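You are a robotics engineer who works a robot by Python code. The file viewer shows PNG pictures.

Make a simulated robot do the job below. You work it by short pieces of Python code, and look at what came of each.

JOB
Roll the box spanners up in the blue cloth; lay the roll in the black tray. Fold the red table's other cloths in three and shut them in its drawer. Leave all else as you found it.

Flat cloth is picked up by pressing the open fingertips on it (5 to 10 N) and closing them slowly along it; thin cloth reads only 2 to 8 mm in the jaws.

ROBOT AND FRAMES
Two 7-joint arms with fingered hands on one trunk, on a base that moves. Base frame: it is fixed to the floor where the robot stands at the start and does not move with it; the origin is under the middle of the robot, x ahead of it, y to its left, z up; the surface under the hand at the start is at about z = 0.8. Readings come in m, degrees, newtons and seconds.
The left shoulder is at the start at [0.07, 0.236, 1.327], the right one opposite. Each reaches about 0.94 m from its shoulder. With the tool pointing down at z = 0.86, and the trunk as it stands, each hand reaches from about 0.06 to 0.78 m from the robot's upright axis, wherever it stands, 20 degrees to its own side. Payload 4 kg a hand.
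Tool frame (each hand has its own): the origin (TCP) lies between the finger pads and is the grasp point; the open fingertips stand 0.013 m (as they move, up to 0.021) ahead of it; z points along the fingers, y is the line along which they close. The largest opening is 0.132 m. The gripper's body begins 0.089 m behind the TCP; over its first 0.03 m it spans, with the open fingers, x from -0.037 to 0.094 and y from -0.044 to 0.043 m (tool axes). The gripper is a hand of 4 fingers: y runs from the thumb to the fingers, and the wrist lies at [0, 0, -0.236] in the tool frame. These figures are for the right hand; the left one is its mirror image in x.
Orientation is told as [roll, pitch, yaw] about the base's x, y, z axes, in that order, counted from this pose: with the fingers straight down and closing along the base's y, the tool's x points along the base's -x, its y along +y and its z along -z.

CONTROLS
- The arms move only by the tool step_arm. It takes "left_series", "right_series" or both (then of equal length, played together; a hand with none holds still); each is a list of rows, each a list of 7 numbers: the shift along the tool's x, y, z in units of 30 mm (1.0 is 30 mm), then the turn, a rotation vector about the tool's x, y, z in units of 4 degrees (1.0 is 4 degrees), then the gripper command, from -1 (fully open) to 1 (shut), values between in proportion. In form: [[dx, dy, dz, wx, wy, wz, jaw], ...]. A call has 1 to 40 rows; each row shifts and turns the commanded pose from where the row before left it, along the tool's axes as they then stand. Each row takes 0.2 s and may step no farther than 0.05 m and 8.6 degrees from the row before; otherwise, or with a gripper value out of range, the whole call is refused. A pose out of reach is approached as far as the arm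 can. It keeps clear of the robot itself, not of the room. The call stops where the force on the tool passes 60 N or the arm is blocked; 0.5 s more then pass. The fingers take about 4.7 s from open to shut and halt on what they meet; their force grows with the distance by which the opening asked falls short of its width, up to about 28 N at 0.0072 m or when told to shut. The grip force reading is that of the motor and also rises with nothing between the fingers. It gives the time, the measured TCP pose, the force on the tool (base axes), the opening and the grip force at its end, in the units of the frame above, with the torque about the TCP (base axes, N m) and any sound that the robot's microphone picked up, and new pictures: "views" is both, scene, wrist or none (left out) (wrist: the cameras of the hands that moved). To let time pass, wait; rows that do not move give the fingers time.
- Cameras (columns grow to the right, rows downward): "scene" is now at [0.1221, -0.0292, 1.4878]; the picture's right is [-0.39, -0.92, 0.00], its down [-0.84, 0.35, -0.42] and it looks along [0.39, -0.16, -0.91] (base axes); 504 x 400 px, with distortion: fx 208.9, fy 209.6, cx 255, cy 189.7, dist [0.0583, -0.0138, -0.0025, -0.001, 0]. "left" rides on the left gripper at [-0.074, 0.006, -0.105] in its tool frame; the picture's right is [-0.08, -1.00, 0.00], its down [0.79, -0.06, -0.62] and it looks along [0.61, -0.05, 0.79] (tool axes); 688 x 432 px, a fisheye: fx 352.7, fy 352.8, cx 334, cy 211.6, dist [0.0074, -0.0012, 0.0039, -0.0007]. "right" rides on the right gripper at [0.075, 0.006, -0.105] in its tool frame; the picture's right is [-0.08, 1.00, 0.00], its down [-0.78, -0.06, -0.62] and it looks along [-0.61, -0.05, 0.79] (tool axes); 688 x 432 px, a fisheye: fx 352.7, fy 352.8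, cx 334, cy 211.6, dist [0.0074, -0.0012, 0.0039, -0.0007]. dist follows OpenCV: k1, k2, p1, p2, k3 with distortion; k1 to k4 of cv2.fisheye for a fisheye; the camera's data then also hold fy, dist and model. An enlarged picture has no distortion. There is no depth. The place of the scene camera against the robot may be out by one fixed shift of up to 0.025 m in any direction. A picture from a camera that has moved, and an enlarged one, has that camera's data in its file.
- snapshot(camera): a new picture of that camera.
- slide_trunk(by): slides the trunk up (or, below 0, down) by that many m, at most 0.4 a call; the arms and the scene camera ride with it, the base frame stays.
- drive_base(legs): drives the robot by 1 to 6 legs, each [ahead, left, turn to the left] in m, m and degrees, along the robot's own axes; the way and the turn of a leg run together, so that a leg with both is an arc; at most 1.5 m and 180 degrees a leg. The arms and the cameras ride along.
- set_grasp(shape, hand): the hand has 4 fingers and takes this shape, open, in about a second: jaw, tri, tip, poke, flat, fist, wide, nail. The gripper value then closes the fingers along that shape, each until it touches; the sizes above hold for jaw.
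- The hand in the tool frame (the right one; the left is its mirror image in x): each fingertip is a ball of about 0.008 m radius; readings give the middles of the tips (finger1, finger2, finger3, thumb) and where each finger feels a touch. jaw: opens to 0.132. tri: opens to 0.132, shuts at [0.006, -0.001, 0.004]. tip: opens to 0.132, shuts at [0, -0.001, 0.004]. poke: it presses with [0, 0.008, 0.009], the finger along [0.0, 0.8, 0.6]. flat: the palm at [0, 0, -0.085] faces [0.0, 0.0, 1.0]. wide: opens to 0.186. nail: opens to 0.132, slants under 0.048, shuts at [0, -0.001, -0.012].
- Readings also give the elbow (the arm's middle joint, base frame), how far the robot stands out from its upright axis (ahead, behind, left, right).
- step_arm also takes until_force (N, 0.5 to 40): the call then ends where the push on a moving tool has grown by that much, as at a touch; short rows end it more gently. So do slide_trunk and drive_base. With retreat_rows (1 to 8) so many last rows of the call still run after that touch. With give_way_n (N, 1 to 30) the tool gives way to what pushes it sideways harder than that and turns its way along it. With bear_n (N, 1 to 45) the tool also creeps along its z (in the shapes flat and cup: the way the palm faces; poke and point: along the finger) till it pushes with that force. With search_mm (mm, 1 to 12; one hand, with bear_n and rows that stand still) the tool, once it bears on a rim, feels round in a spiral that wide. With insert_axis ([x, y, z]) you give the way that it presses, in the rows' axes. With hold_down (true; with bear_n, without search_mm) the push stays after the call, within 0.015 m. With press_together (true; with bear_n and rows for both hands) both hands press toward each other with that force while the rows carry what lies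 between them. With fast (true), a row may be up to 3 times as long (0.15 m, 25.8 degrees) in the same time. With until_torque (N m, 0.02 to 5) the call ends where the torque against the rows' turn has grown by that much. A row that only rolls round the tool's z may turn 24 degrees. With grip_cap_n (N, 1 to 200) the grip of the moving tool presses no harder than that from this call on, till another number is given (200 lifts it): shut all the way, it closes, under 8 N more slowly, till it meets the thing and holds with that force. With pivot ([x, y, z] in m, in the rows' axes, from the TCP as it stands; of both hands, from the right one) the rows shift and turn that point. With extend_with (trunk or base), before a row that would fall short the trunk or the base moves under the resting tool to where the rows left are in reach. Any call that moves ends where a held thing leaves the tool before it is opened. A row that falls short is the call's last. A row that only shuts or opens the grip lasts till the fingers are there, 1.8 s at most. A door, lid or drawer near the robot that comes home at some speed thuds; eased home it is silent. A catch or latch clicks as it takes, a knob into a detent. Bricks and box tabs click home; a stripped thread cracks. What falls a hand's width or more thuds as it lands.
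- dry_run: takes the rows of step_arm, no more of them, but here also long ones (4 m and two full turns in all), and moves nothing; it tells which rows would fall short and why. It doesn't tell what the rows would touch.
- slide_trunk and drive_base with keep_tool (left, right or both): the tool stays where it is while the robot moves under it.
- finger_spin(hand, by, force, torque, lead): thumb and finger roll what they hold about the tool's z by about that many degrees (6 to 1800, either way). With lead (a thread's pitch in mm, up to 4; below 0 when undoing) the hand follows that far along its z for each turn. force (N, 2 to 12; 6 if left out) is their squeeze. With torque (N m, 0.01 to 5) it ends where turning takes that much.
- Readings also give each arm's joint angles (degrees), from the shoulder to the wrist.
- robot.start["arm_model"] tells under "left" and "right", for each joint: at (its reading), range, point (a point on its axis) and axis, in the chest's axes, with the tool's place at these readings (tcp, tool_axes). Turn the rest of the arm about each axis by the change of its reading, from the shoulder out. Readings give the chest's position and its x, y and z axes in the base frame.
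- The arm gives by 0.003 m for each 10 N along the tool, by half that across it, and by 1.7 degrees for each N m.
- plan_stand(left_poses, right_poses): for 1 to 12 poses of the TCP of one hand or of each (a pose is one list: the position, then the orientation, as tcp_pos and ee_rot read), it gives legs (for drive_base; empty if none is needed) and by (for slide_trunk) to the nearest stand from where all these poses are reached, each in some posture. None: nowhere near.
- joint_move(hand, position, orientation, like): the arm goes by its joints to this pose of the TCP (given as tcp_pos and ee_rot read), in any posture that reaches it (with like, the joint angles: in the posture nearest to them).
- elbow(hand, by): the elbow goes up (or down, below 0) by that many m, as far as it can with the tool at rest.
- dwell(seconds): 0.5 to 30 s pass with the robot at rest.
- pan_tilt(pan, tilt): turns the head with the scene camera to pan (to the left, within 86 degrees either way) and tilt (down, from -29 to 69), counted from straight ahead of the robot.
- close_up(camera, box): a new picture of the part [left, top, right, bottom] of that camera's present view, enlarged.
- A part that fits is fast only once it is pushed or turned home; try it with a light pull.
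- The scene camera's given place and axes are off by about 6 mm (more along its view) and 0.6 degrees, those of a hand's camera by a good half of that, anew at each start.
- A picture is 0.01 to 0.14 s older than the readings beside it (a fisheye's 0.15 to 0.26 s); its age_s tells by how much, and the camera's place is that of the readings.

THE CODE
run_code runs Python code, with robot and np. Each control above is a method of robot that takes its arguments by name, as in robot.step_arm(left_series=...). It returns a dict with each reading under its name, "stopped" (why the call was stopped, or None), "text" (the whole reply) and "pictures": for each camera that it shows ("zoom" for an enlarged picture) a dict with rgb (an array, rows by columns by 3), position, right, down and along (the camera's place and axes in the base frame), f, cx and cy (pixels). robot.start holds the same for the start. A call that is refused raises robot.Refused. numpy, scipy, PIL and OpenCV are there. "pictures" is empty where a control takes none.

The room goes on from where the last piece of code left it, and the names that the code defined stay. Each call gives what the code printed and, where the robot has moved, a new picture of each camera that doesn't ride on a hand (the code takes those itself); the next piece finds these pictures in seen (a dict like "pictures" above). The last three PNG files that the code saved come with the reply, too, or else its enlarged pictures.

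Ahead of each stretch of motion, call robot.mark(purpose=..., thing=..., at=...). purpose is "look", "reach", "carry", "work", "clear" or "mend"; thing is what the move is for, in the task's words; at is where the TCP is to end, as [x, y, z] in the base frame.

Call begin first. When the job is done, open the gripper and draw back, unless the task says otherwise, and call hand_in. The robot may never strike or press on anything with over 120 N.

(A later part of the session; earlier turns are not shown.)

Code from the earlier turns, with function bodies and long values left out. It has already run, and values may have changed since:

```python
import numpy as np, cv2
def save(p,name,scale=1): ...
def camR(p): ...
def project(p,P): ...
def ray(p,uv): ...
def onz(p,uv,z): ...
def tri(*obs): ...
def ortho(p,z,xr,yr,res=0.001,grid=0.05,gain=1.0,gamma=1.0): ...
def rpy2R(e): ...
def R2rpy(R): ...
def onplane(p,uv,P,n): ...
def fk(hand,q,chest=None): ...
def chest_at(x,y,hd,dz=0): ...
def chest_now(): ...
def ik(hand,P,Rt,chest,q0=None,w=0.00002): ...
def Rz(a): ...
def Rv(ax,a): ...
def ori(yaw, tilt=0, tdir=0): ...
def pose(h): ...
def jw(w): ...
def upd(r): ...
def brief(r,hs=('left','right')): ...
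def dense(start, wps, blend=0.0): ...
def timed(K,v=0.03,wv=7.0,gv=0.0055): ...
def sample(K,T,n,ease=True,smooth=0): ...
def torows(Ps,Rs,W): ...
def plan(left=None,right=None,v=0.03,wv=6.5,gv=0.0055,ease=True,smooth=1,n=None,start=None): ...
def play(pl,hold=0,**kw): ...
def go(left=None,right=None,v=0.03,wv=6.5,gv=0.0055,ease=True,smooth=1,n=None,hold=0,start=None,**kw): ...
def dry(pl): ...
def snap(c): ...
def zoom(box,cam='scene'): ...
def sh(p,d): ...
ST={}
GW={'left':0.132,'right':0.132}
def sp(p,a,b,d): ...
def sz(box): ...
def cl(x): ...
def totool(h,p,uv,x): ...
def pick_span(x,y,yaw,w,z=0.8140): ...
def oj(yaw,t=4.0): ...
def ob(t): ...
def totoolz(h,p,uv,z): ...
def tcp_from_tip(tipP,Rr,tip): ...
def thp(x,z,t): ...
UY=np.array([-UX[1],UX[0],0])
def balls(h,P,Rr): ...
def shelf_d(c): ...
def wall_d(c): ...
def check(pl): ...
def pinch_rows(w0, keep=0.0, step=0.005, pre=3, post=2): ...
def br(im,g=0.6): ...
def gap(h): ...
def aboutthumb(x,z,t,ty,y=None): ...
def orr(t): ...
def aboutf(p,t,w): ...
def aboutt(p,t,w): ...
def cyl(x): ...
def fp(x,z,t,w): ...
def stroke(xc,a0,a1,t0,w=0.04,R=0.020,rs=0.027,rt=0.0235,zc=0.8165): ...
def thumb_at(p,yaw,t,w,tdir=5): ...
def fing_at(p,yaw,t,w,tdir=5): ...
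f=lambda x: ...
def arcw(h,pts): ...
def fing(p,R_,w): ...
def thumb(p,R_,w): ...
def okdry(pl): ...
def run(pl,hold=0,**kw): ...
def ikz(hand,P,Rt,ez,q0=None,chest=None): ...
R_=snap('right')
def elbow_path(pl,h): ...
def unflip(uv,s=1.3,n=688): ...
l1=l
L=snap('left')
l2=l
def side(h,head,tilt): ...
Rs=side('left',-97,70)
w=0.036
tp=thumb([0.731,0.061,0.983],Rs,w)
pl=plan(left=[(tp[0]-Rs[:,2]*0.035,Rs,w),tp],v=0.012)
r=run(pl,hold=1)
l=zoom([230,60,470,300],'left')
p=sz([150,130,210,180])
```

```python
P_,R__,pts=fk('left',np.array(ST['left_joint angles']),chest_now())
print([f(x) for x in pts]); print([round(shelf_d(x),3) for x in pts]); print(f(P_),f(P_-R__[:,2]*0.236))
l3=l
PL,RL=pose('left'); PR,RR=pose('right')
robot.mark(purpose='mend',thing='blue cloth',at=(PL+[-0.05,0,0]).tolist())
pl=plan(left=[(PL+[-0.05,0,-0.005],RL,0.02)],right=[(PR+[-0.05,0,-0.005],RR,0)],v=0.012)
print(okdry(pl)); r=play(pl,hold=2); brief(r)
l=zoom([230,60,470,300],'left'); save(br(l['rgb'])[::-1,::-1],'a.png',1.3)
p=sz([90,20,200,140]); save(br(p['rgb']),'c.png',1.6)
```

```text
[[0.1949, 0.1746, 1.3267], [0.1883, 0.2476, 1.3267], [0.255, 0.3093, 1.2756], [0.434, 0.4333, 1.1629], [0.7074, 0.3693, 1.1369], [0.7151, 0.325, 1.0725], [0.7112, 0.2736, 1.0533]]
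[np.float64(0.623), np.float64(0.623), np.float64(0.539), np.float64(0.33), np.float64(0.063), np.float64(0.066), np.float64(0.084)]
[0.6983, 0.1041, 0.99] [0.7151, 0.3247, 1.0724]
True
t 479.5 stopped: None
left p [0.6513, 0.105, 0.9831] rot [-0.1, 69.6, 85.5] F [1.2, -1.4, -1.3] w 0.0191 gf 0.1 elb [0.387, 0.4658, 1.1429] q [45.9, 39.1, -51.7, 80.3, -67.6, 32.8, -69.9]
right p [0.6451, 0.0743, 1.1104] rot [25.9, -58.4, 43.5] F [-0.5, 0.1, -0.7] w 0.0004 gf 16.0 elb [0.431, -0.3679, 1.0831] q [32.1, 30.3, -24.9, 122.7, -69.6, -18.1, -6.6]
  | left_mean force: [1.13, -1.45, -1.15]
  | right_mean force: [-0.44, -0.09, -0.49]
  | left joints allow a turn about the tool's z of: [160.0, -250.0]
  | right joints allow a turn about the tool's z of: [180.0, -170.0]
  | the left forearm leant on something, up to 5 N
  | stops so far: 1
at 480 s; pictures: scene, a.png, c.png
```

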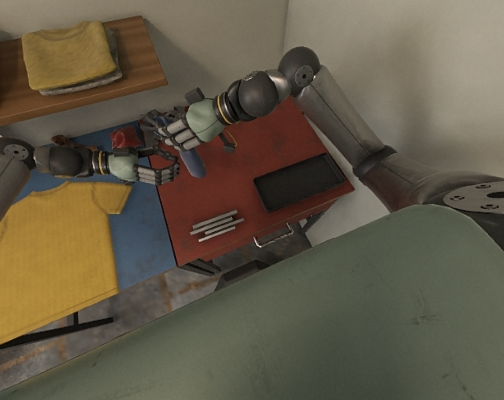

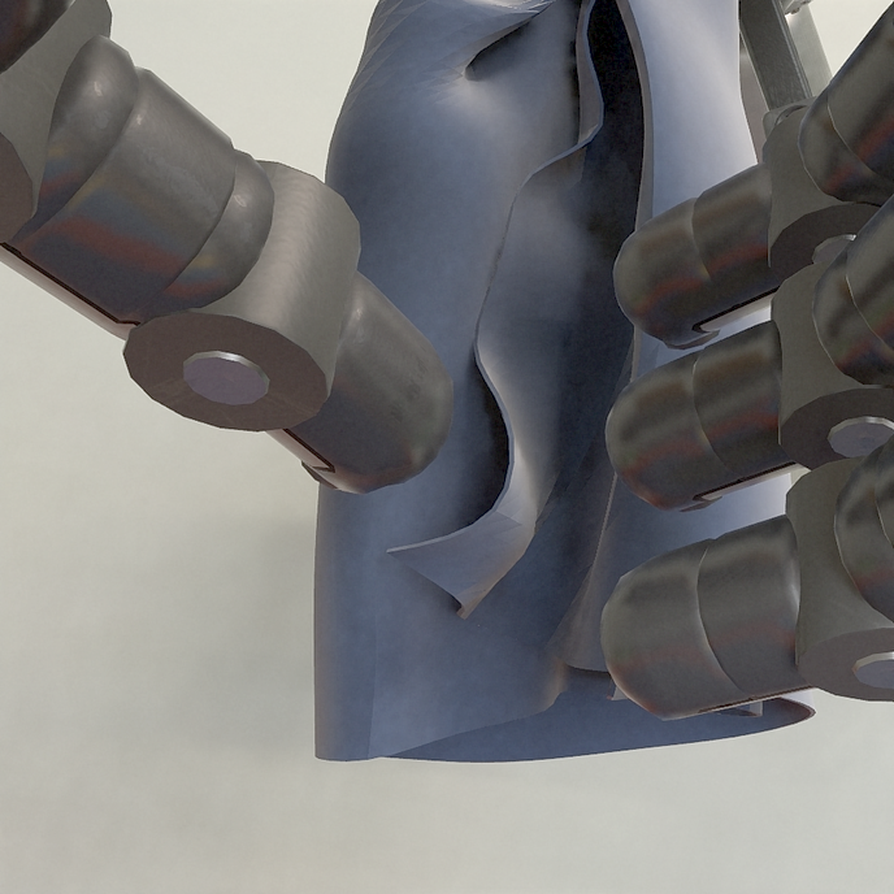

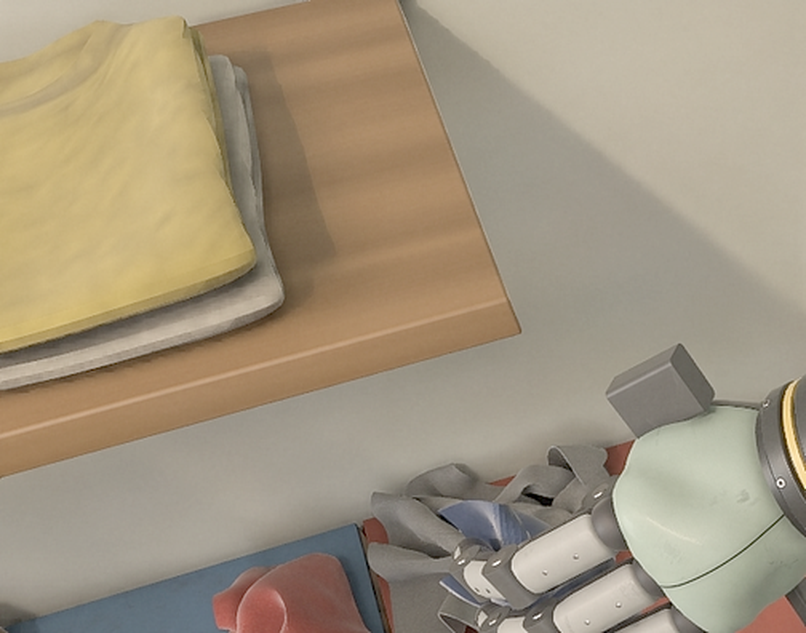

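```python
def poly(P,n=60):
    P=np.array(P,float); s=np.r_[0,np.cumsum(np.linalg.norm(np.diff(P,axis=0),axis=1))]; t=np.linspace(0,s[-1],n)
    return np.stack([np.interp(t,s,P[:,0]),np.interp(t,s,P[:,1])],1)
e2=poly([(578,0),(574,120),(566,230),(555,310),(543,400),(532,490)],9)
e3=poly([(622,0),(643,120),(636,260),(628,380),(612,480),(596,560),(570,625),(547,655)],150)
for a in e2:
    best=min(((tri((l2,unflip(a)),(l3,unflip(b))),b) for b in e3),key=lambda t:t[0][1][0])
    print(f(a),f(best[0][0]+[-0.05,0,-0.005]),round(best[0][1][0],4))
def armcheck(pl,verbose=True):
    out={}
    for h in pl:
        q=np.array(ST[h+'_joint angles'],float); ms=mw=mt=9
        idx=list(range(0,len(pl[h][0]),2))+[len(pl[h][0])-1]
        for i in idx:
            q,e,ea,el=ik(h,pl[h][0][i],pl[h][1][i],chest_now(),q,w=0.00005)
            pts=fk(h,q,chest_now())[2]
            B=[(pts[3],0.06),(pts[4],0.065),(pts[5],0.052),(pts[6],0.04)]+[(pts[3]+(pts[4]-pts[3])*s,0.05) for s in (0.3,0.6,0.8)]
            for c,r_ in B: ms=min(ms,shelf_d(c)-r_); mw=min(mw,wall_d(c)-r_); mt=min(mt,c[2]-0.8-r_)
        out[h]=(ms,mw,mt)
        if verbose: print(h,'arm clear: shelf %.3f wall %.3f table %.3f'%out[h],'q',np.round(q))
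    return min(min(v) for v in out.values())
def run(pl,hold=0,**kw):
    c=check(pl); assert min(c)>0.002,'clearance'; assert armcheck(pl)>0.005,'arm clearance'; assert okdry(pl),'reach'
    return play(pl,hold,**kw)
```

```text
[578.0, 0.0] [0.6335, 0.0624, 1.0482] 0.0
[575.9487, 61.5378] [0.6321, 0.0671, 1.0326] 0.0001
[573.7768, 123.0693] [0.632, 0.0658, 1.0207] 0.0001
[569.3106, 184.4791] [0.6321, 0.0654, 1.0092] 0.0
[563.8299, 245.7824] [0.6323, 0.0653, 0.9976] 0.0
[555.4427, 306.7805] [0.6332, 0.0647, 0.9866] 0.0001
[547.2919, 367.8106] [0.6343, 0.0625, 0.9765] 0.0001
[539.4699, 428.8828] [0.6359, 0.0581, 0.9666] 0.0
[532.0, 490.0] [0.6393, 0.0458, 0.9576] 0.0001
at 480 s; pictures: none, as the robot has not moved
```

```python
Rs=side('left',-95,70)
tp=np.array([0.631,0.058,0.981])
robot.mark(purpose='reach',thing='blue cloth',at=tp.tolist())
pl=plan(left=[(tp-Rs[:,2]*0.025,Rs,0.02),(tp,Rs,0.02)],v=0.008)
r=run(pl,hold=1); brief(r,['left'])
l=zoom([260,100,430,270],'left'); save(br(l['rgb'])[::-1,::-1],'a.png',1.3)
p=sz([160,135,220,190]); save(br(p['rgb']),'c.png',1.6)
```

```text
rows 9 clear: shelf 0.070 wall 0.319 hands 0.074
left arm clear: shelf 0.046 wall 0.303 table 0.203 q [ 43.  37. -51.  86. -64.  28. -66.]
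t 482.7 stopped: None
left p [0.6302, 0.0589, 0.9814] rot [0.4, 70.1, 85.5] F [1.2, -1.6, -1.1] w 0.0187 gf 0.1 elb [0.38, 0.4552, 1.1239] q [42.0, 37.1, -50.5, 86.8, -63.9, 27.7, -65.2]
  | left joints allow a turn about the tool's z of: [150.0, -240.0]
  | stops so far: 1
at 483 s; pictures: scene, a.png, c.png
```

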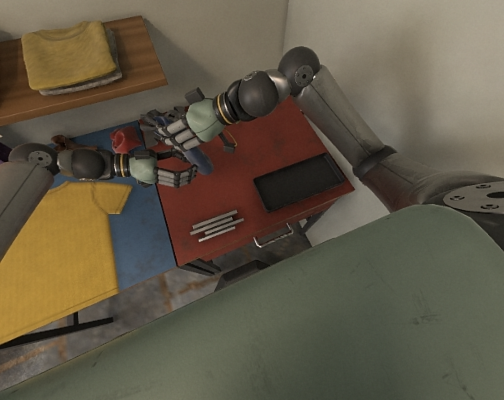

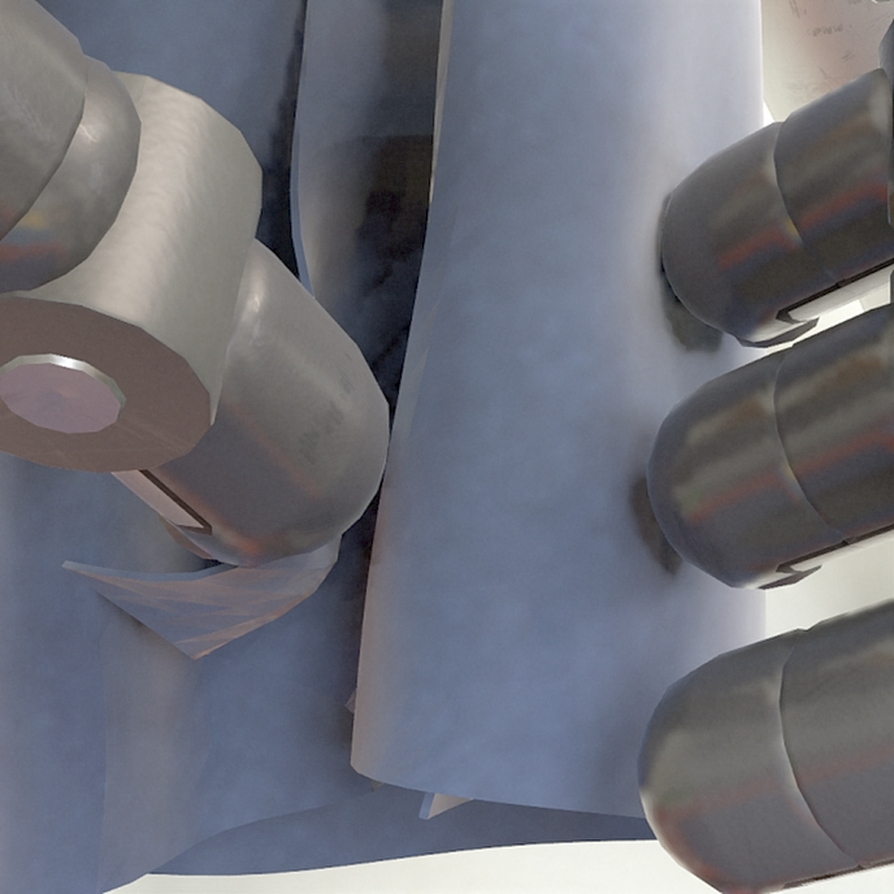

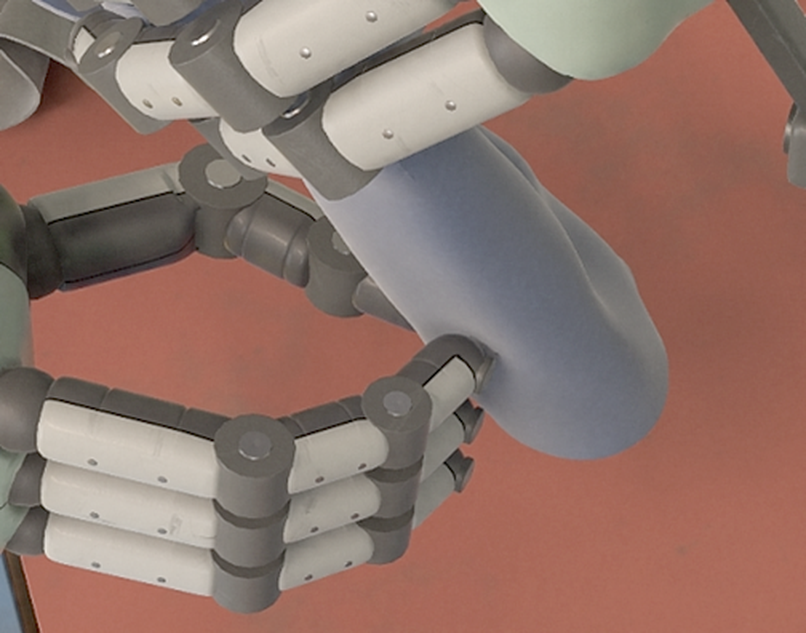

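```python
PL,RL=pose('left')
r=go(left=[(PL+RL[:,2]*0.007,RL,0.019),(PL+RL[:,2]*0.008+RL[:,1]*(-0.002),RL,0.0)],v=0.004,gv=0.004,ease=False,hold=3,grip_cap_n=12); brief(r,['left']); print(gap('left'))
l=zoom([260,100,430,270],'left'); save(br(l['rgb'])[::-1,::-1],'a.png',1.3)
p=sz([160,135,220,190]); save(br(p['rgb']),'c.png',1.6)
```

```text
t 485.5 stopped: None
left p [0.6318, 0.0506, 0.9785] rot [0.4, 70.1, 85.5] F [1.3, -1.6, -1.0] w 0.0022 gf 12.2 elb [0.3829, 0.45, 1.122] q [42.1, 36.0, -50.9, 86.2, -63.5, 27.1, -65.2]
  | left_mean force: [1.18, -1.57, -1.04]
  | right_mean force: [-0.37, -0.07, -0.61]
  | left joints allow a turn about the tool's z of: [150.0, -240.0]
  | stops so far: 1
0.0174
at 486 s; pictures: scene, a.png, c.png
```

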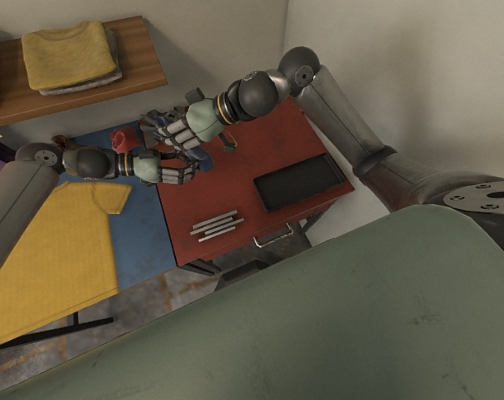

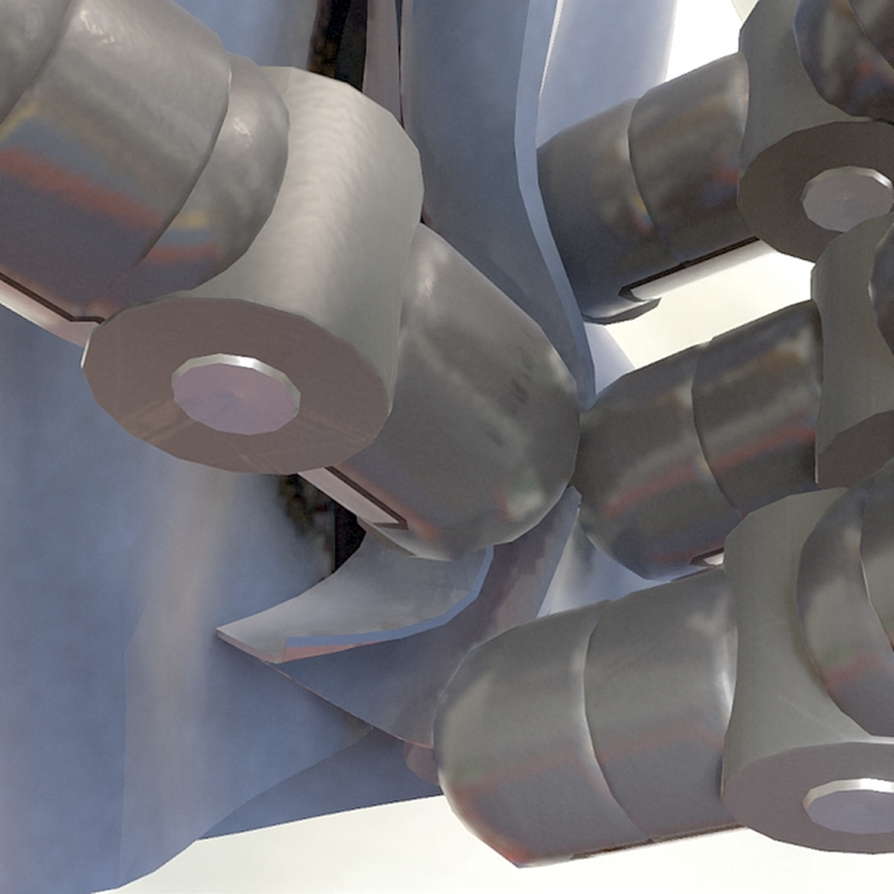

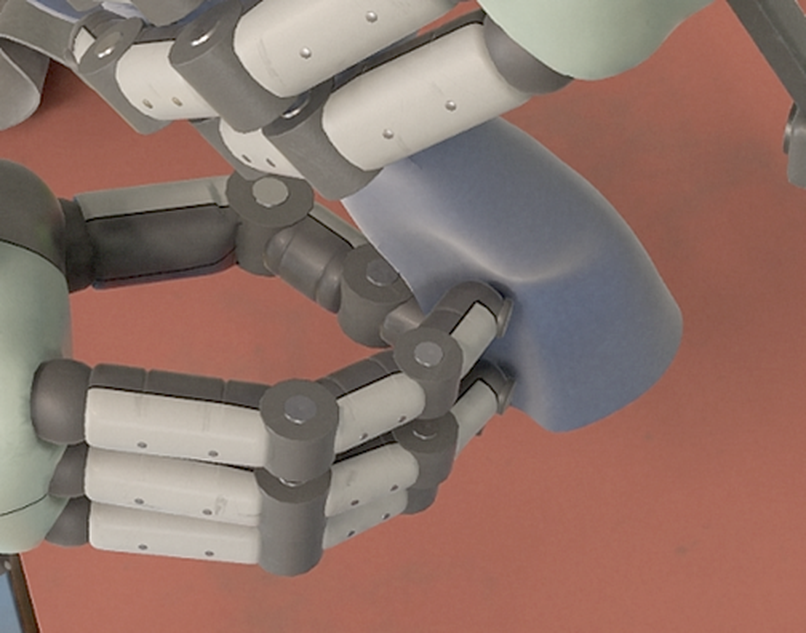

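```python
robot.mark(purpose='mend',thing='blue cloth',at=[0.575,0.06,1.0])
PL,RL=pose('left')
pl=plan(left=[([0.605,0.062,0.988],side('left',-88,70),0),([0.578,0.066,1.003],side('left',-78,70),0)],v=0.01)
r=run(pl,hold=1,grip_cap_n=16); brief(r); print(gap('left'),gap('right'))
L=snap('left'); save(br(L['rgb'])[::-1,::-1],'a.png',1.5)
p=sz([150,120,240,215]); save(br(p['rgb']),'c.png',1.6)
```

```text
rows 9 clear: shelf 0.093 wall 0.342 hands 0.072
left arm clear: shelf 0.067 wall 0.324 table 0.200 q [ 20.  49. -38. 115. -46.  11. -49.]
t 488.0 stopped: None
left p [0.5786, 0.0664, 1.0037] rot [-0.2, 70.2, 101.9] F [0.7, -1.9, -1.2] w 0.0 gf 16.3 elb [0.2708, 0.5049, 1.1079] q [19.9, 49.0, -37.6, 115.8, -45.8, 11.0, -48.8]
right p [0.6451, 0.0744, 1.1104] rot [25.9, -58.4, 43.5] F [-0.4, -0.1, -0.4] w 0.0004 gf 15.8 elb [0.431, -0.3679, 1.0831] q [32.2, 30.2, -24.9, 122.5, -69.6, -18.1, -6.7]
  | left joints allow a turn about the tool's z of: [130.0, -230.0]
  | stops so far: 1
0.0176 0.018
at 488 s; pictures: scene, a.png, c.png
```

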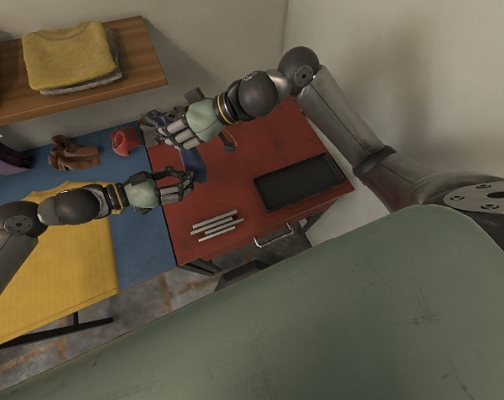

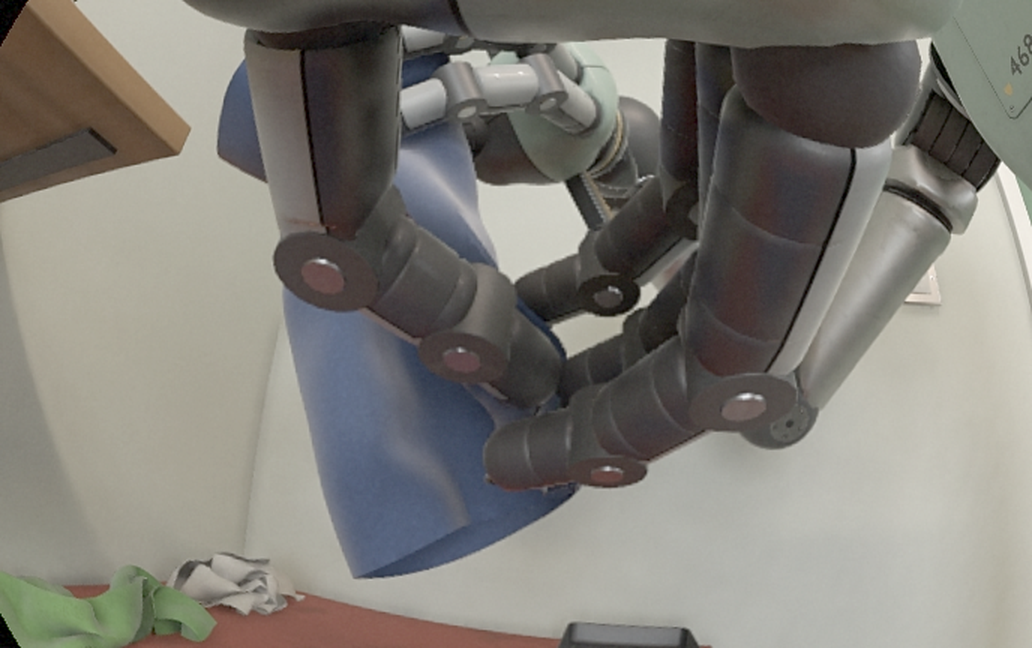

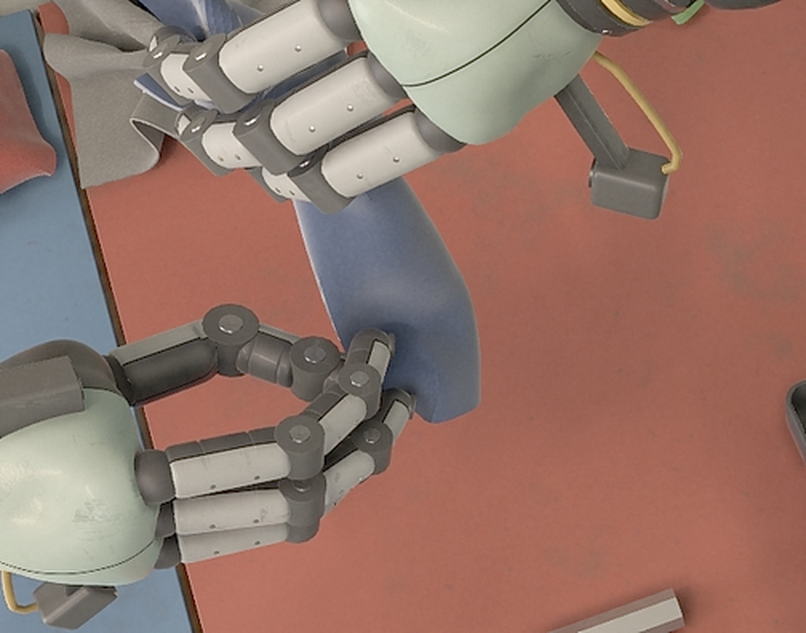

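```python
PR,RR=pose('right'); PL,RL=pose('left')
robot.mark(purpose='clear',thing='blue cloth',at=(PR-RR[:,2]*0.08).tolist())
pl=plan(right=[(PR,RR,0.05),(PR-RR[:,2]*0.07+[0,0,0.01],RR,0.07)],left=[(PL,RL,0),(PL+[0.005,0,0.01],RL,0)],v=0.02,gv=0.006,ease=False)
r=run(pl); brief(r,[])
p=sz([140,110,250,215]); save(br(p['rgb']),'c.png',1.6)
L=snap('left'); R_=snap('right'); save(np.hstack([br(L['rgb'])[::-1,::-1],br(R_['rgb'])[::-1,::-1]]),'a.png',1)
```

```text
rows 13 clear: shelf 0.129 wall 0.232 hands 0.067
left arm clear: shelf 0.188 wall 0.444 table 0.225 q [ 21.  49. -37. 115. -47.  11. -47.]
right arm clear: shelf 0.210 wall -0.004 table 0.223 q [ 33.  39. -16. 130. -74.  -8.   1.]
Traceback (most recent call last):
  File "code152", line 4, in <module>
    r=run(pl); brief(r,[])
  File "code148", line 23, in run
    c=check(pl); assert min(c)>0.002,'clearance'; assert armcheck(pl)>0.005,'arm clearance'; assert okdry(pl),'reach'
                                                         ^^^^^^^^^^^^^^^^^^
AssertionError: arm clearance
at 488 s; pictures: none, as the robot has not moved
```

```python
pl=plan(right=[(PR,RR,0.05),(PR+[0.02,-0.01,0.02],side('right',60,58),0.07)],left=[(PL,RL,0),(PL+[0.001,0.001,0.0],RL,0)],v=0.02,gv=0.006,ease=False)
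r=run(pl); brief(r,[])
p=sz([140,110,250,215]); save(br(p['rgb']),'c.png',1.6)
L=snap('left'); R_=snap('right'); save(np.hstack([br(L['rgb'])[::-1,::-1],br(R_['rgb'])[::-1,::-1]]),'a.png',1)
```

```text
rows 12 clear: shelf 0.121 wall 0.289 hands 0.073
left arm clear: shelf 0.192 wall 0.448 table 0.225 q [ 20.  49. -38. 115. -46.  11. -49.]
right arm clear: shelf 0.210 wall 0.042 table 0.223 q [ 39.  30. -29. 126. -73. -31.  -4.]
t 494.0 stopped: None
  | left joints allow a turn about the tool's z of: [130.0, -230.0]
  | right joints allow a turn about the tool's z of: [170.0, -170.0]
  | stops so far: 1
at 494 s; pictures: scene, c.png, a.png
```

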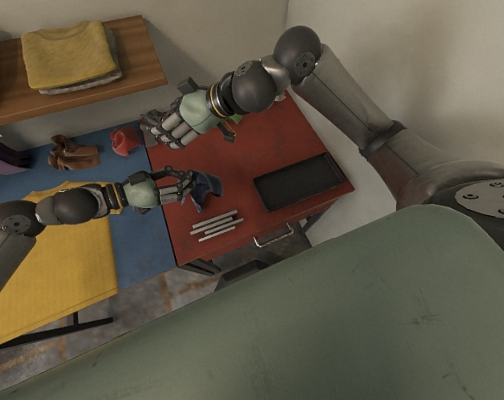

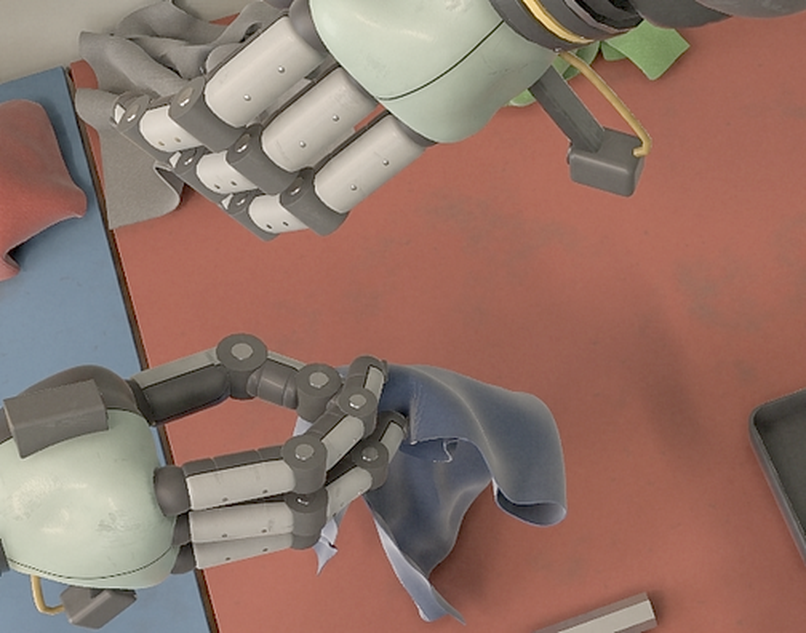

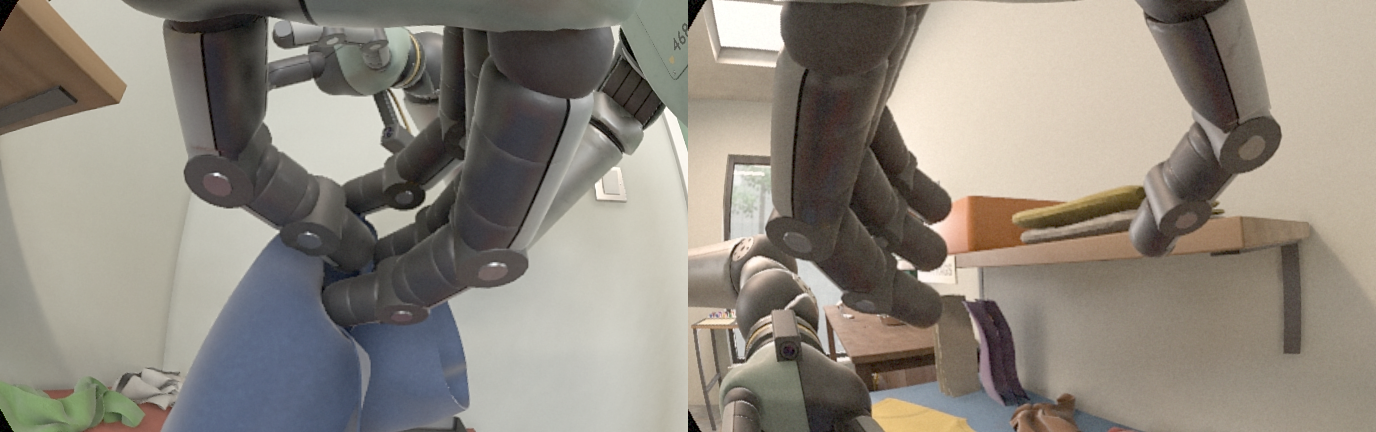

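```python
o,d=ray(L,(687-610,431-183)); s=((np.array([0.704,-0.444,0])-o)@UY)/(d@UY); print('switch',f(o+d*s))
pl=plan(left=[([0.61,0.085,1.07],side('left',-65,72),0),([0.645,0.085,1.15],side('left',-50,75),0)],
        right=[([0.655,-0.04,1.08],side('right',45,60),0.06),([0.60,-0.055,0.96],side('right',45,68),0.05)],v=0.022)
robot.mark(purpose='mend',thing='blue cloth',at=[0.645,0.085,1.15])
r=run(pl,hold=2); brief(r); print(gap('left'))
p=sz([110,90,260,215]); save(br(p['rgb']),'c.png',1.6)
R_=snap('right'); save(br(R_['rgb'])[::-1,::-1],'a.png',1.5)
```

```text
switch [0.1545, -0.4969, 1.2769]
rows 14 clear: shelf 0.121 wall 0.217 hands 0.089
left arm clear: shelf 0.193 wall 0.449 table 0.227 q [ 21.  49. -27. 134. -37. -18. -23.]
right arm clear: shelf 0.224 wall -0.044 table 0.188 q [-21.  43. -18. 131. -14. -20. -58.]
Traceback (most recent call last):
  File "code154", line 5, in <module>
    r=run(pl,hold=2); brief(r); print(gap('left'))
  File "code148", line 23, in run
    c=check(pl); assert min(c)>0.002,'clearance'; assert armcheck(pl)>0.005,'arm clearance'; assert okdry(pl),'reach'
                                                         ^^^^^^^^^^^^^^^^^^
AssertionError: arm clearance
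at 494 s; pictures: none, as the robot has not moved
```

```python
print(ST['right_elbow'],ST['right_joint angles'],pose('right')[0])
qa=np.array(ST['right_joint angles'])
for hd,P_ in [(35,[0.645,-0.02,0.96]),(45,[0.655,-0.02,0.96]),(25,[0.63,0.0,0.96])]:
  for ez in (0.985,1.0,1.02):
    print(hd,ez,ikz('right',np.array(P_),side('right',hd,68),ez,[0,15,-20,120,-20,-30,-60]))
```

```text
[0.463, -0.3821, 1.121] [41.6, 34.0, -33.1, 127.5, -69.1, -29.9, -2.4] [0.6645 0.064  1.1304]
35 0.985 (array([-22.,   2.,  -4., 126., -29., -35., -82.]), 0.0, array([ 0.131, -0.24 ,  0.993]))
35 1.0 (array([-19.,  16., -14., 127., -17., -33., -75.]), 0.0, array([ 0.156, -0.318,  1.   ]))
35 1.02 (array([-14.,  29., -26., 127.,  -4., -32., -69.]), 0.0, array([ 0.197, -0.384,  1.02 ]))
45 0.985 (array([-14.,   7.,   2., 122., -47., -30., -70.]), 0.0, array([ 0.18 , -0.27 ,  0.985]))
45 1.0 (array([-13.,  20.,  -8., 123., -35., -27., -65.]), 0.0, array([ 0.196, -0.338,  1.   ]))
45 1.02 (array([-11.,  30., -16., 123., -26., -25., -60.]), 0.0, array([ 0.218, -0.387,  1.02 ]))
25 0.985 (array([-21.,  12., -29., 128.,  13., -35., -94.]), 0.0001, array([ 0.136, -0.289,  0.998]))
25 1.0 (array([-17.,  19., -36., 128.,  20., -35., -90.]), 0.0, array([ 0.166, -0.325,  1.   ]))
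25 1.02 (array([ -3.,  33., -54., 127.,  36., -38., -81.]), 0.0, array([ 0.247, -0.386,  1.02 ]))
at 494 s; pictures: none, as the robot has not moved
```

```python
def jcheck(h,qt,n=9,show=False):
    qa=np.array(ST[h+'_joint angles'],float); o='left' if h=='right' else 'right'; Bo=balls(o,*pose(o)); ms=mw=mh=mt=9
    for s in np.linspace(0,1,n):
        P_,R__,pts=fk(h,qa+(np.array(qt)-qa)*s,chest_now())
        B=balls(h,P_,R__)+[(pts[3],0.06),(pts[4],0.065),(pts[5],0.052)]
        for c,r_ in B:
            ms=min(ms,shelf_d(c)-r_); mw=min(mw,wall_d(c)-r_); mt=min(mt,c[2]-0.8-r_)
            for d,s_ in Bo: mh=min(mh,np.linalg.norm(c-d)-r_-s_)
        if show: print(f(P_),f(pts[3]))
    print('shelf %.3f wall %.3f table %.3f hands %.3f'%(ms,mw,mt,mh)); return min(ms,mw,mt,mh)
def jmove(h,P_,R__,ez,q0,show=False):
    qt,e,el=ikz(h,np.array(P_,float),R__,ez,q0); print(qt,e,el); assert e<0.002
    assert jcheck(h,qt,show=show)>0.005
    r=upd(robot.joint_move(hand=h,position=[float(x) for x in P_],orientation=R2rpy(R__).tolist(),like=qt.tolist())); return r
qt,e,el=ikz('right',np.array([0.665,-0.035,0.96]),side('right',38,68),1.0,[0,15,-20,120,-20,-30,-60]); print(qt,e,el); jcheck('right',qt,show=True)
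```

```text
[-15.  19. -10. 124. -26. -30. -68.] 0.0 [ 0.182 -0.334  1.   ]
[0.6615, 0.064, 1.1319] [0.4628, -0.3811, 1.1216]
[0.6572, 0.0758, 1.1226] [0.4388, -0.3745, 1.0927]
[0.6565, 0.081, 1.1124] [0.4106, -0.3683, 1.0668]
[0.659, 0.0796, 1.0998] [0.3789, -0.3622, 1.0443]
[0.6635, 0.0713, 1.0832] [0.344, -0.3563, 1.0259]
[0.6683, 0.0559, 1.0616] [0.3065, -0.3506, 1.0119]
[0.6717, 0.0337, 1.0342] [0.267, -0.345, 1.0027]
[0.6712, 0.0047, 1.0012] [0.2261, -0.3394, 0.9986]
[0.6646, -0.0305, 0.9633] [0.1846, -0.3338, 0.9998]
shelf 0.123 wall 0.026 table 0.110 hands 0.053
at 494 s; pictures: none, as the robot has not moved
```

```python
robot.mark(purpose='reach',thing='blue cloth',at=[0.665,-0.035,0.96])
r=jmove('right',[0.665,-0.035,0.96],side('right',38,68),1.0,[0,15,-20,120,-20,-30,-60]); brief(r,['right'])
pl=plan(left=[([0.65,0.075,1.08],side('left',-62,72),0),([0.725,0.04,1.13],side('left',-50,72),0)],v=0.022)
robot.mark(purpose='mend',thing='blue cloth',at=[0.725,0.04,1.13])
r=run(pl,hold=2); brief(r,['left']); print(gap('left'))
p=sz([130,80,280,205]); save(br(p['rgb']),'c.png',1.6)
R_=snap('right'); save(br(R_['rgb'])[::-1,::-1],'a.png',1.5)
```

```text
[-15.  19. -10. 124. -26. -30. -68.] 0.0 [ 0.182 -0.334  1.   ]
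shelf 0.123 wall 0.026 table 0.110 hands 0.053
t 497.2 stopped: None
right p [0.6648, -0.0353, 0.9598] rot [0.2, -68.0, 37.9] F [-0.6, 0.3, -0.5] w 0.0698 gf 0.0 elb [0.1818, -0.3378, 1.002] q [-15.5, 19.5, -9.9, 124.1, -25.5, -29.9, -67.7]
  | stops so far: 1
rows 12 clear: shelf 0.064 wall 0.319 hands 0.112
left arm clear: shelf 0.143 wall 0.390 table 0.227 q [ 34.  35. -35. 117. -42. -21. -27.]
t 500.0 stopped: None
left p [0.7256, 0.0398, 1.1296] rot [-0.1, 72.0, 129.9] F [-1.0, -2.2, -1.3] w 0.0 gf 15.9 elb [0.3551, 0.4511, 1.0979] q [33.9, 35.7, -35.2, 118.0, -42.0, -21.4, -27.1]
  | left_mean force: [-0.94, -2.38, -1.44]
  | right_mean force: [-0.48, 0.32, -0.39]
  | left joints allow a turn about the tool's z of: [150.0, -210.0]
  | stops so far: 1
0.0161
at 500 s; pictures: scene, c.png, a.png
```

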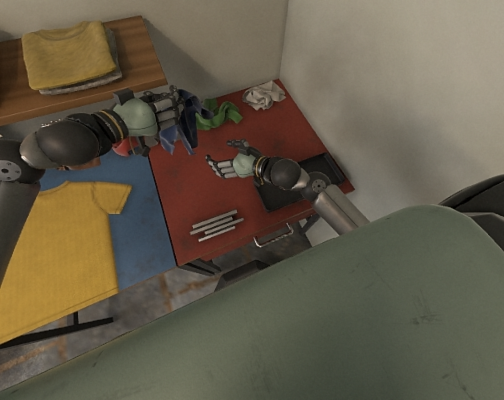

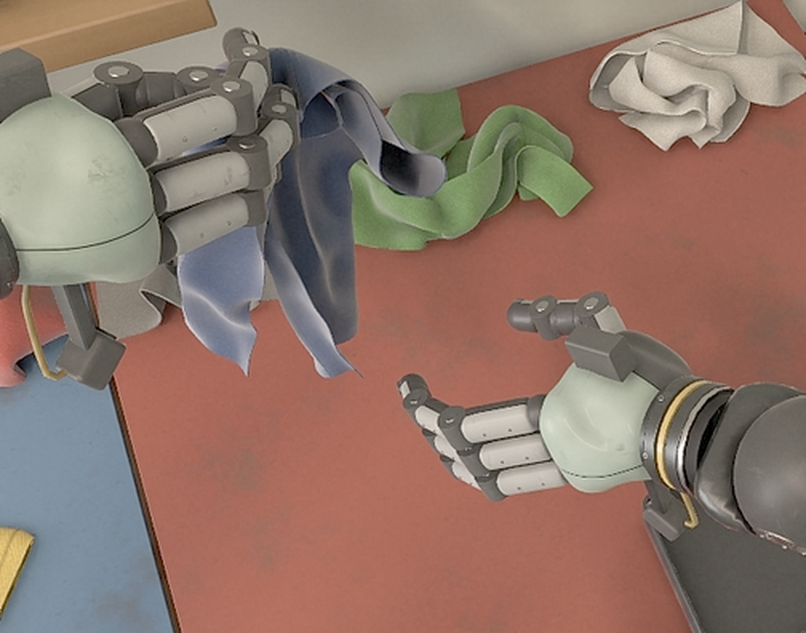

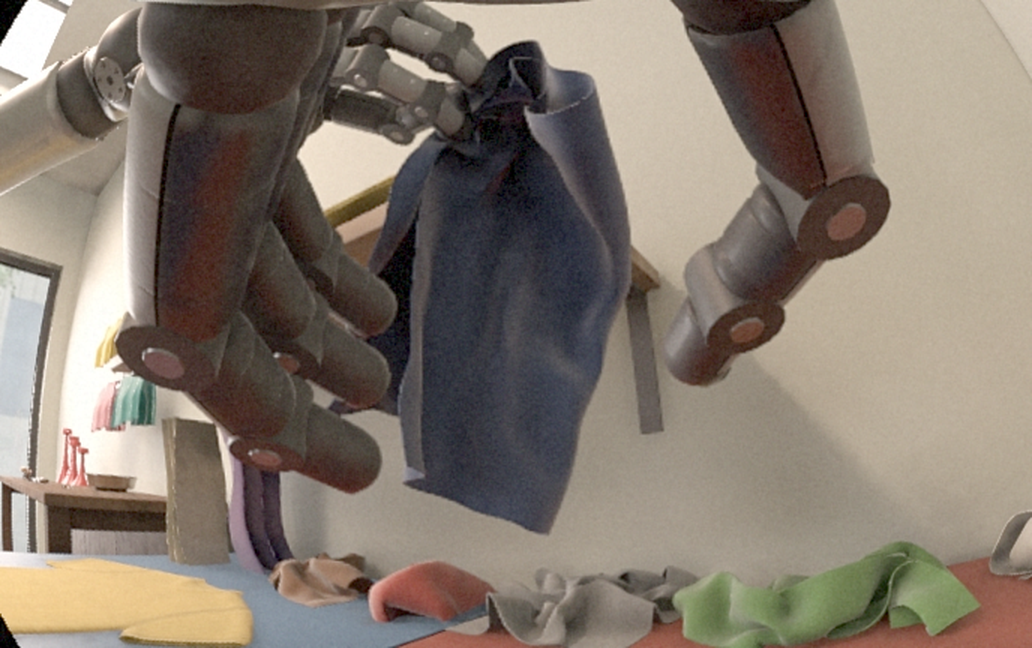

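```python
rr=zoom([260,290,440,432],'right'); save(br(rr['rgb'],0.5)[::-1,::-1],'a.png',1.3)
q=sz([168,82,218,132]); save(br(q['rgb'],0.5),'b.png',1.8)
r2=zoom([270,40,500,270],'right'); save(br(r2['rgb'],0.5)[::-1,::-1],'c.png',1.3)
```

```text
at 503 s; pictures: a.png, b.png, c.png
```

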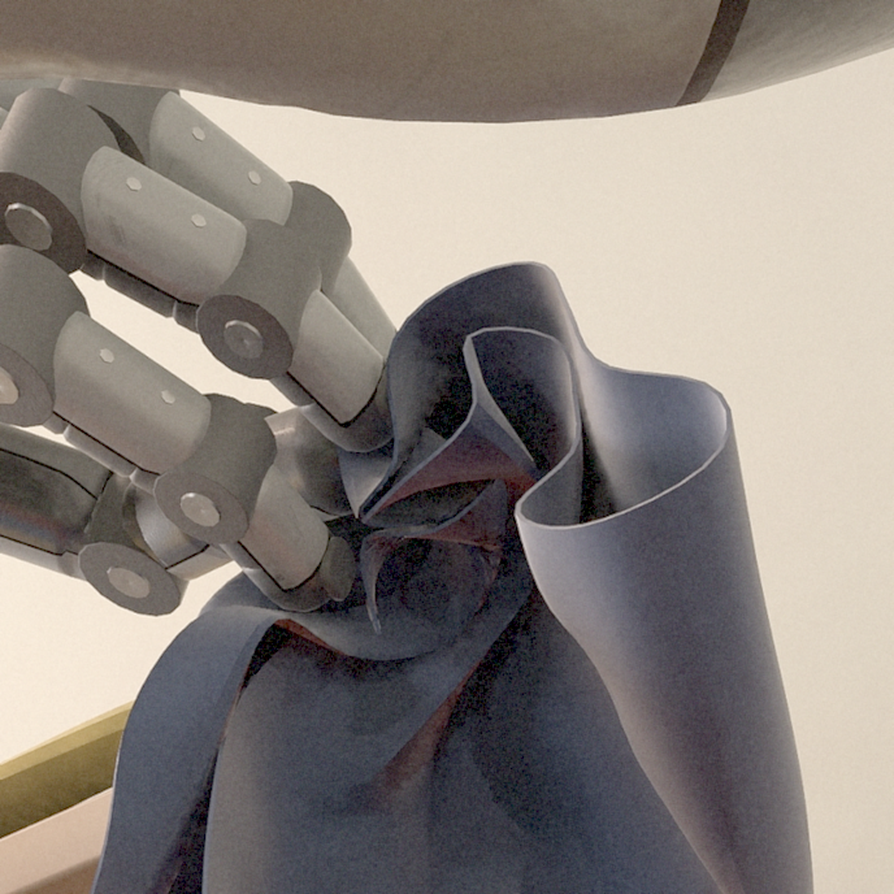

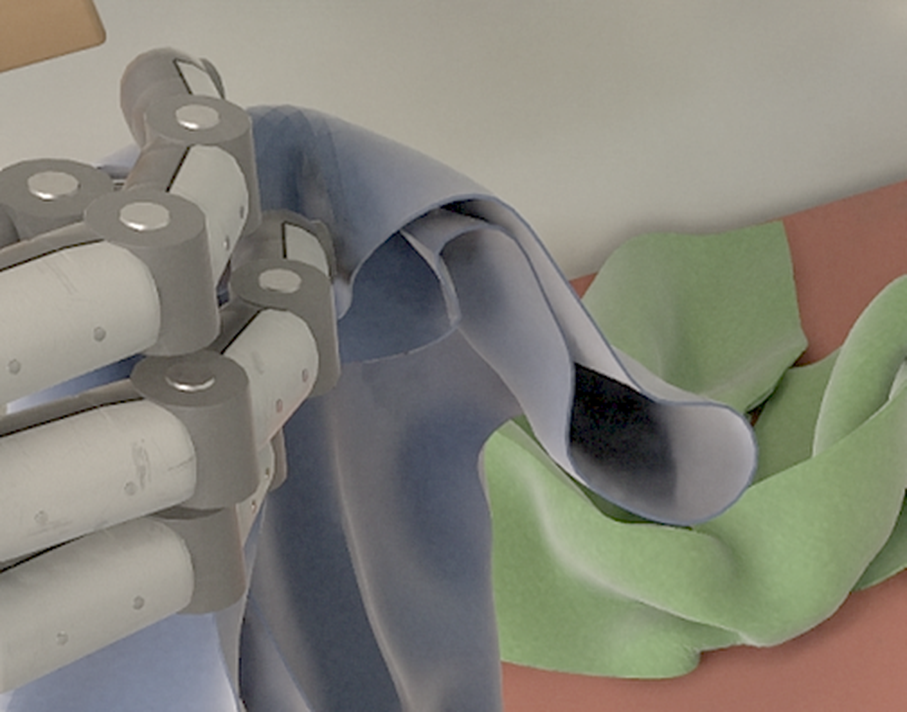

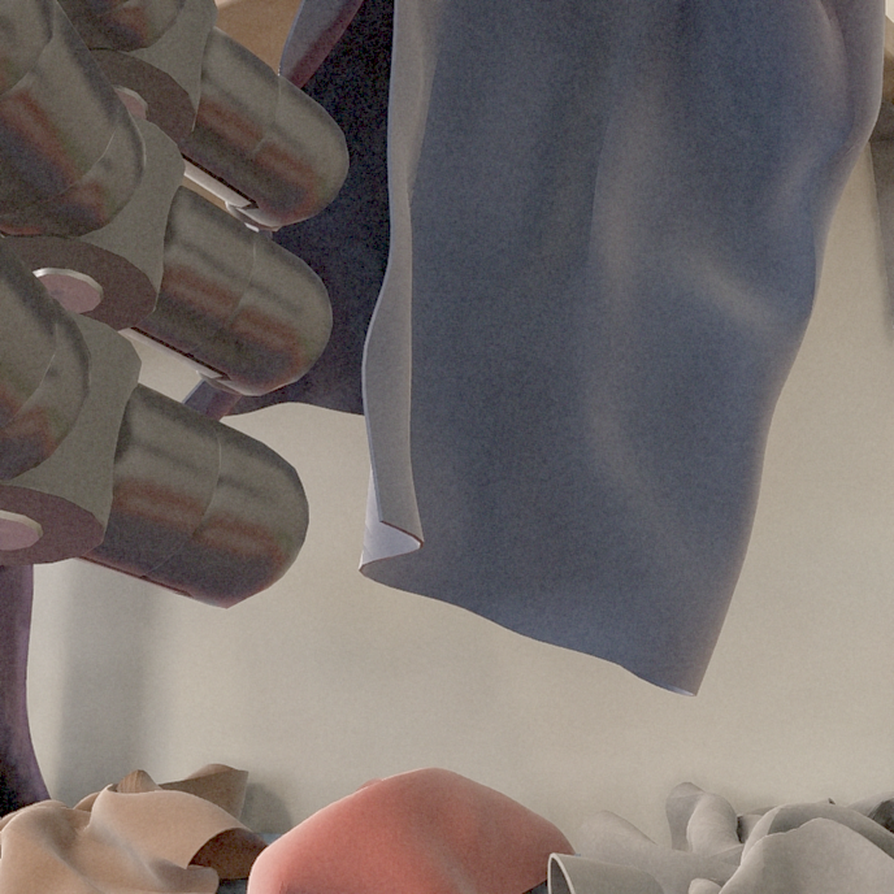

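```python
q=sz([176,130,216,162]); save(br(q['rgb'],0.5),'b.png',1.6)
for a in [(382,521),(422,544),(360,568),(697,693)]:
    o,d=ray(r2,unflip(a)); print(a,[f(project(q,o+d*s)*1.6) for s in (0.16,0.19,0.22,0.25)],f(o+d*0.19))
```

```text
(382, 521) [[647.8443, 564.5667], [478.962, 496.5065], [312.1004, 429.2606], [147.2234, 362.8145]] [0.6878, 0.0352, 0.9384]
(422, 544) [[666.915, 551.4543], [502.8982, 481.6362], [341.2675, 412.8338], [181.9714, 345.0252]] [0.6922, 0.0313, 0.9347]
(360, 568) [[645.8901, 597.4137], [477.8655, 535.7219], [312.2117, 474.9005], [148.8787, 414.9312]] [0.6854, 0.0374, 0.9318]
(697, 693) [[817.1812, 476.2935], [687.1488, 397.3572], [560.9954, 320.7756], [438.5498, 246.4449]] [0.7177, 0.0005, 0.9104]
at 503 s; pictures: b.png
```

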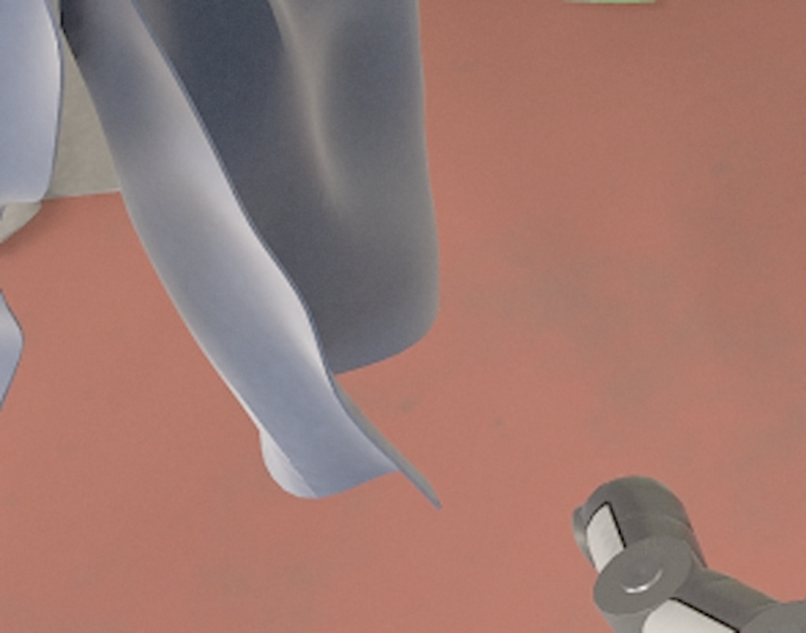

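```python
C,e=tri((r2,unflip((382,521))),(q,np.array((440,508))/1.6)); print(f(C),e)
print(tri((r2,unflip((422,544))),(q,np.array((400,470))/1.6)))
o,d=ray(r2,unflip((382,521))); C=o+d*((C-o)@d)
Rs=side('right',42,68); tp=C+np.array([0.010,0.006,0.018]); print(f(tp))
robot.mark(purpose='reach',thing='blue cloth',at=tp.tolist())
GW['right']=0.07
pl=plan(right=[(tp-Rs[:,2]*0.035,Rs,0.04),(tp,Rs,0.03)],v=0.012)
r=run(pl,hold=1); brief(r,['right'])
rr=zoom([240,80,450,290],'right'); save(br(rr['rgb'],0.5)[::-1,::-1],'a.png',1.2)
q=sz([176,130,216,162]); save(br(q['rgb'],0.5),'b.png',1.6)
```

```text
[0.69, 0.0404, 0.9378] [0.0019886680086628537, 0.001988668008662906]
(array([0.7022, 0.0452, 0.934 ]), [0.0023609665675194498, 0.0023609665675194446])
[0.7013, 0.0452, 0.9566]
rows 11 clear: shelf 0.148 wall 0.252 hands 0.103
right arm clear: shelf 0.226 wall 0.096 table 0.125 q [ -4.  12. -18. 114. -24. -33. -73.]
t 505.8 stopped: None
right p [0.7016, 0.0447, 0.9563] rot [0.3, -67.9, 41.4] F [-0.4, 0.5, -0.2] w 0.0302 gf 0.1 elb [0.2379, -0.284, 0.984] q [-4.6, 12.0, -18.2, 114.6, -23.7, -34.0, -73.1]
  | right joints allow a turn about the tool's z of: [80.0, -130.0]
  | stops so far: 1
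at 506 s; pictures: scene, a.png, b.png
```

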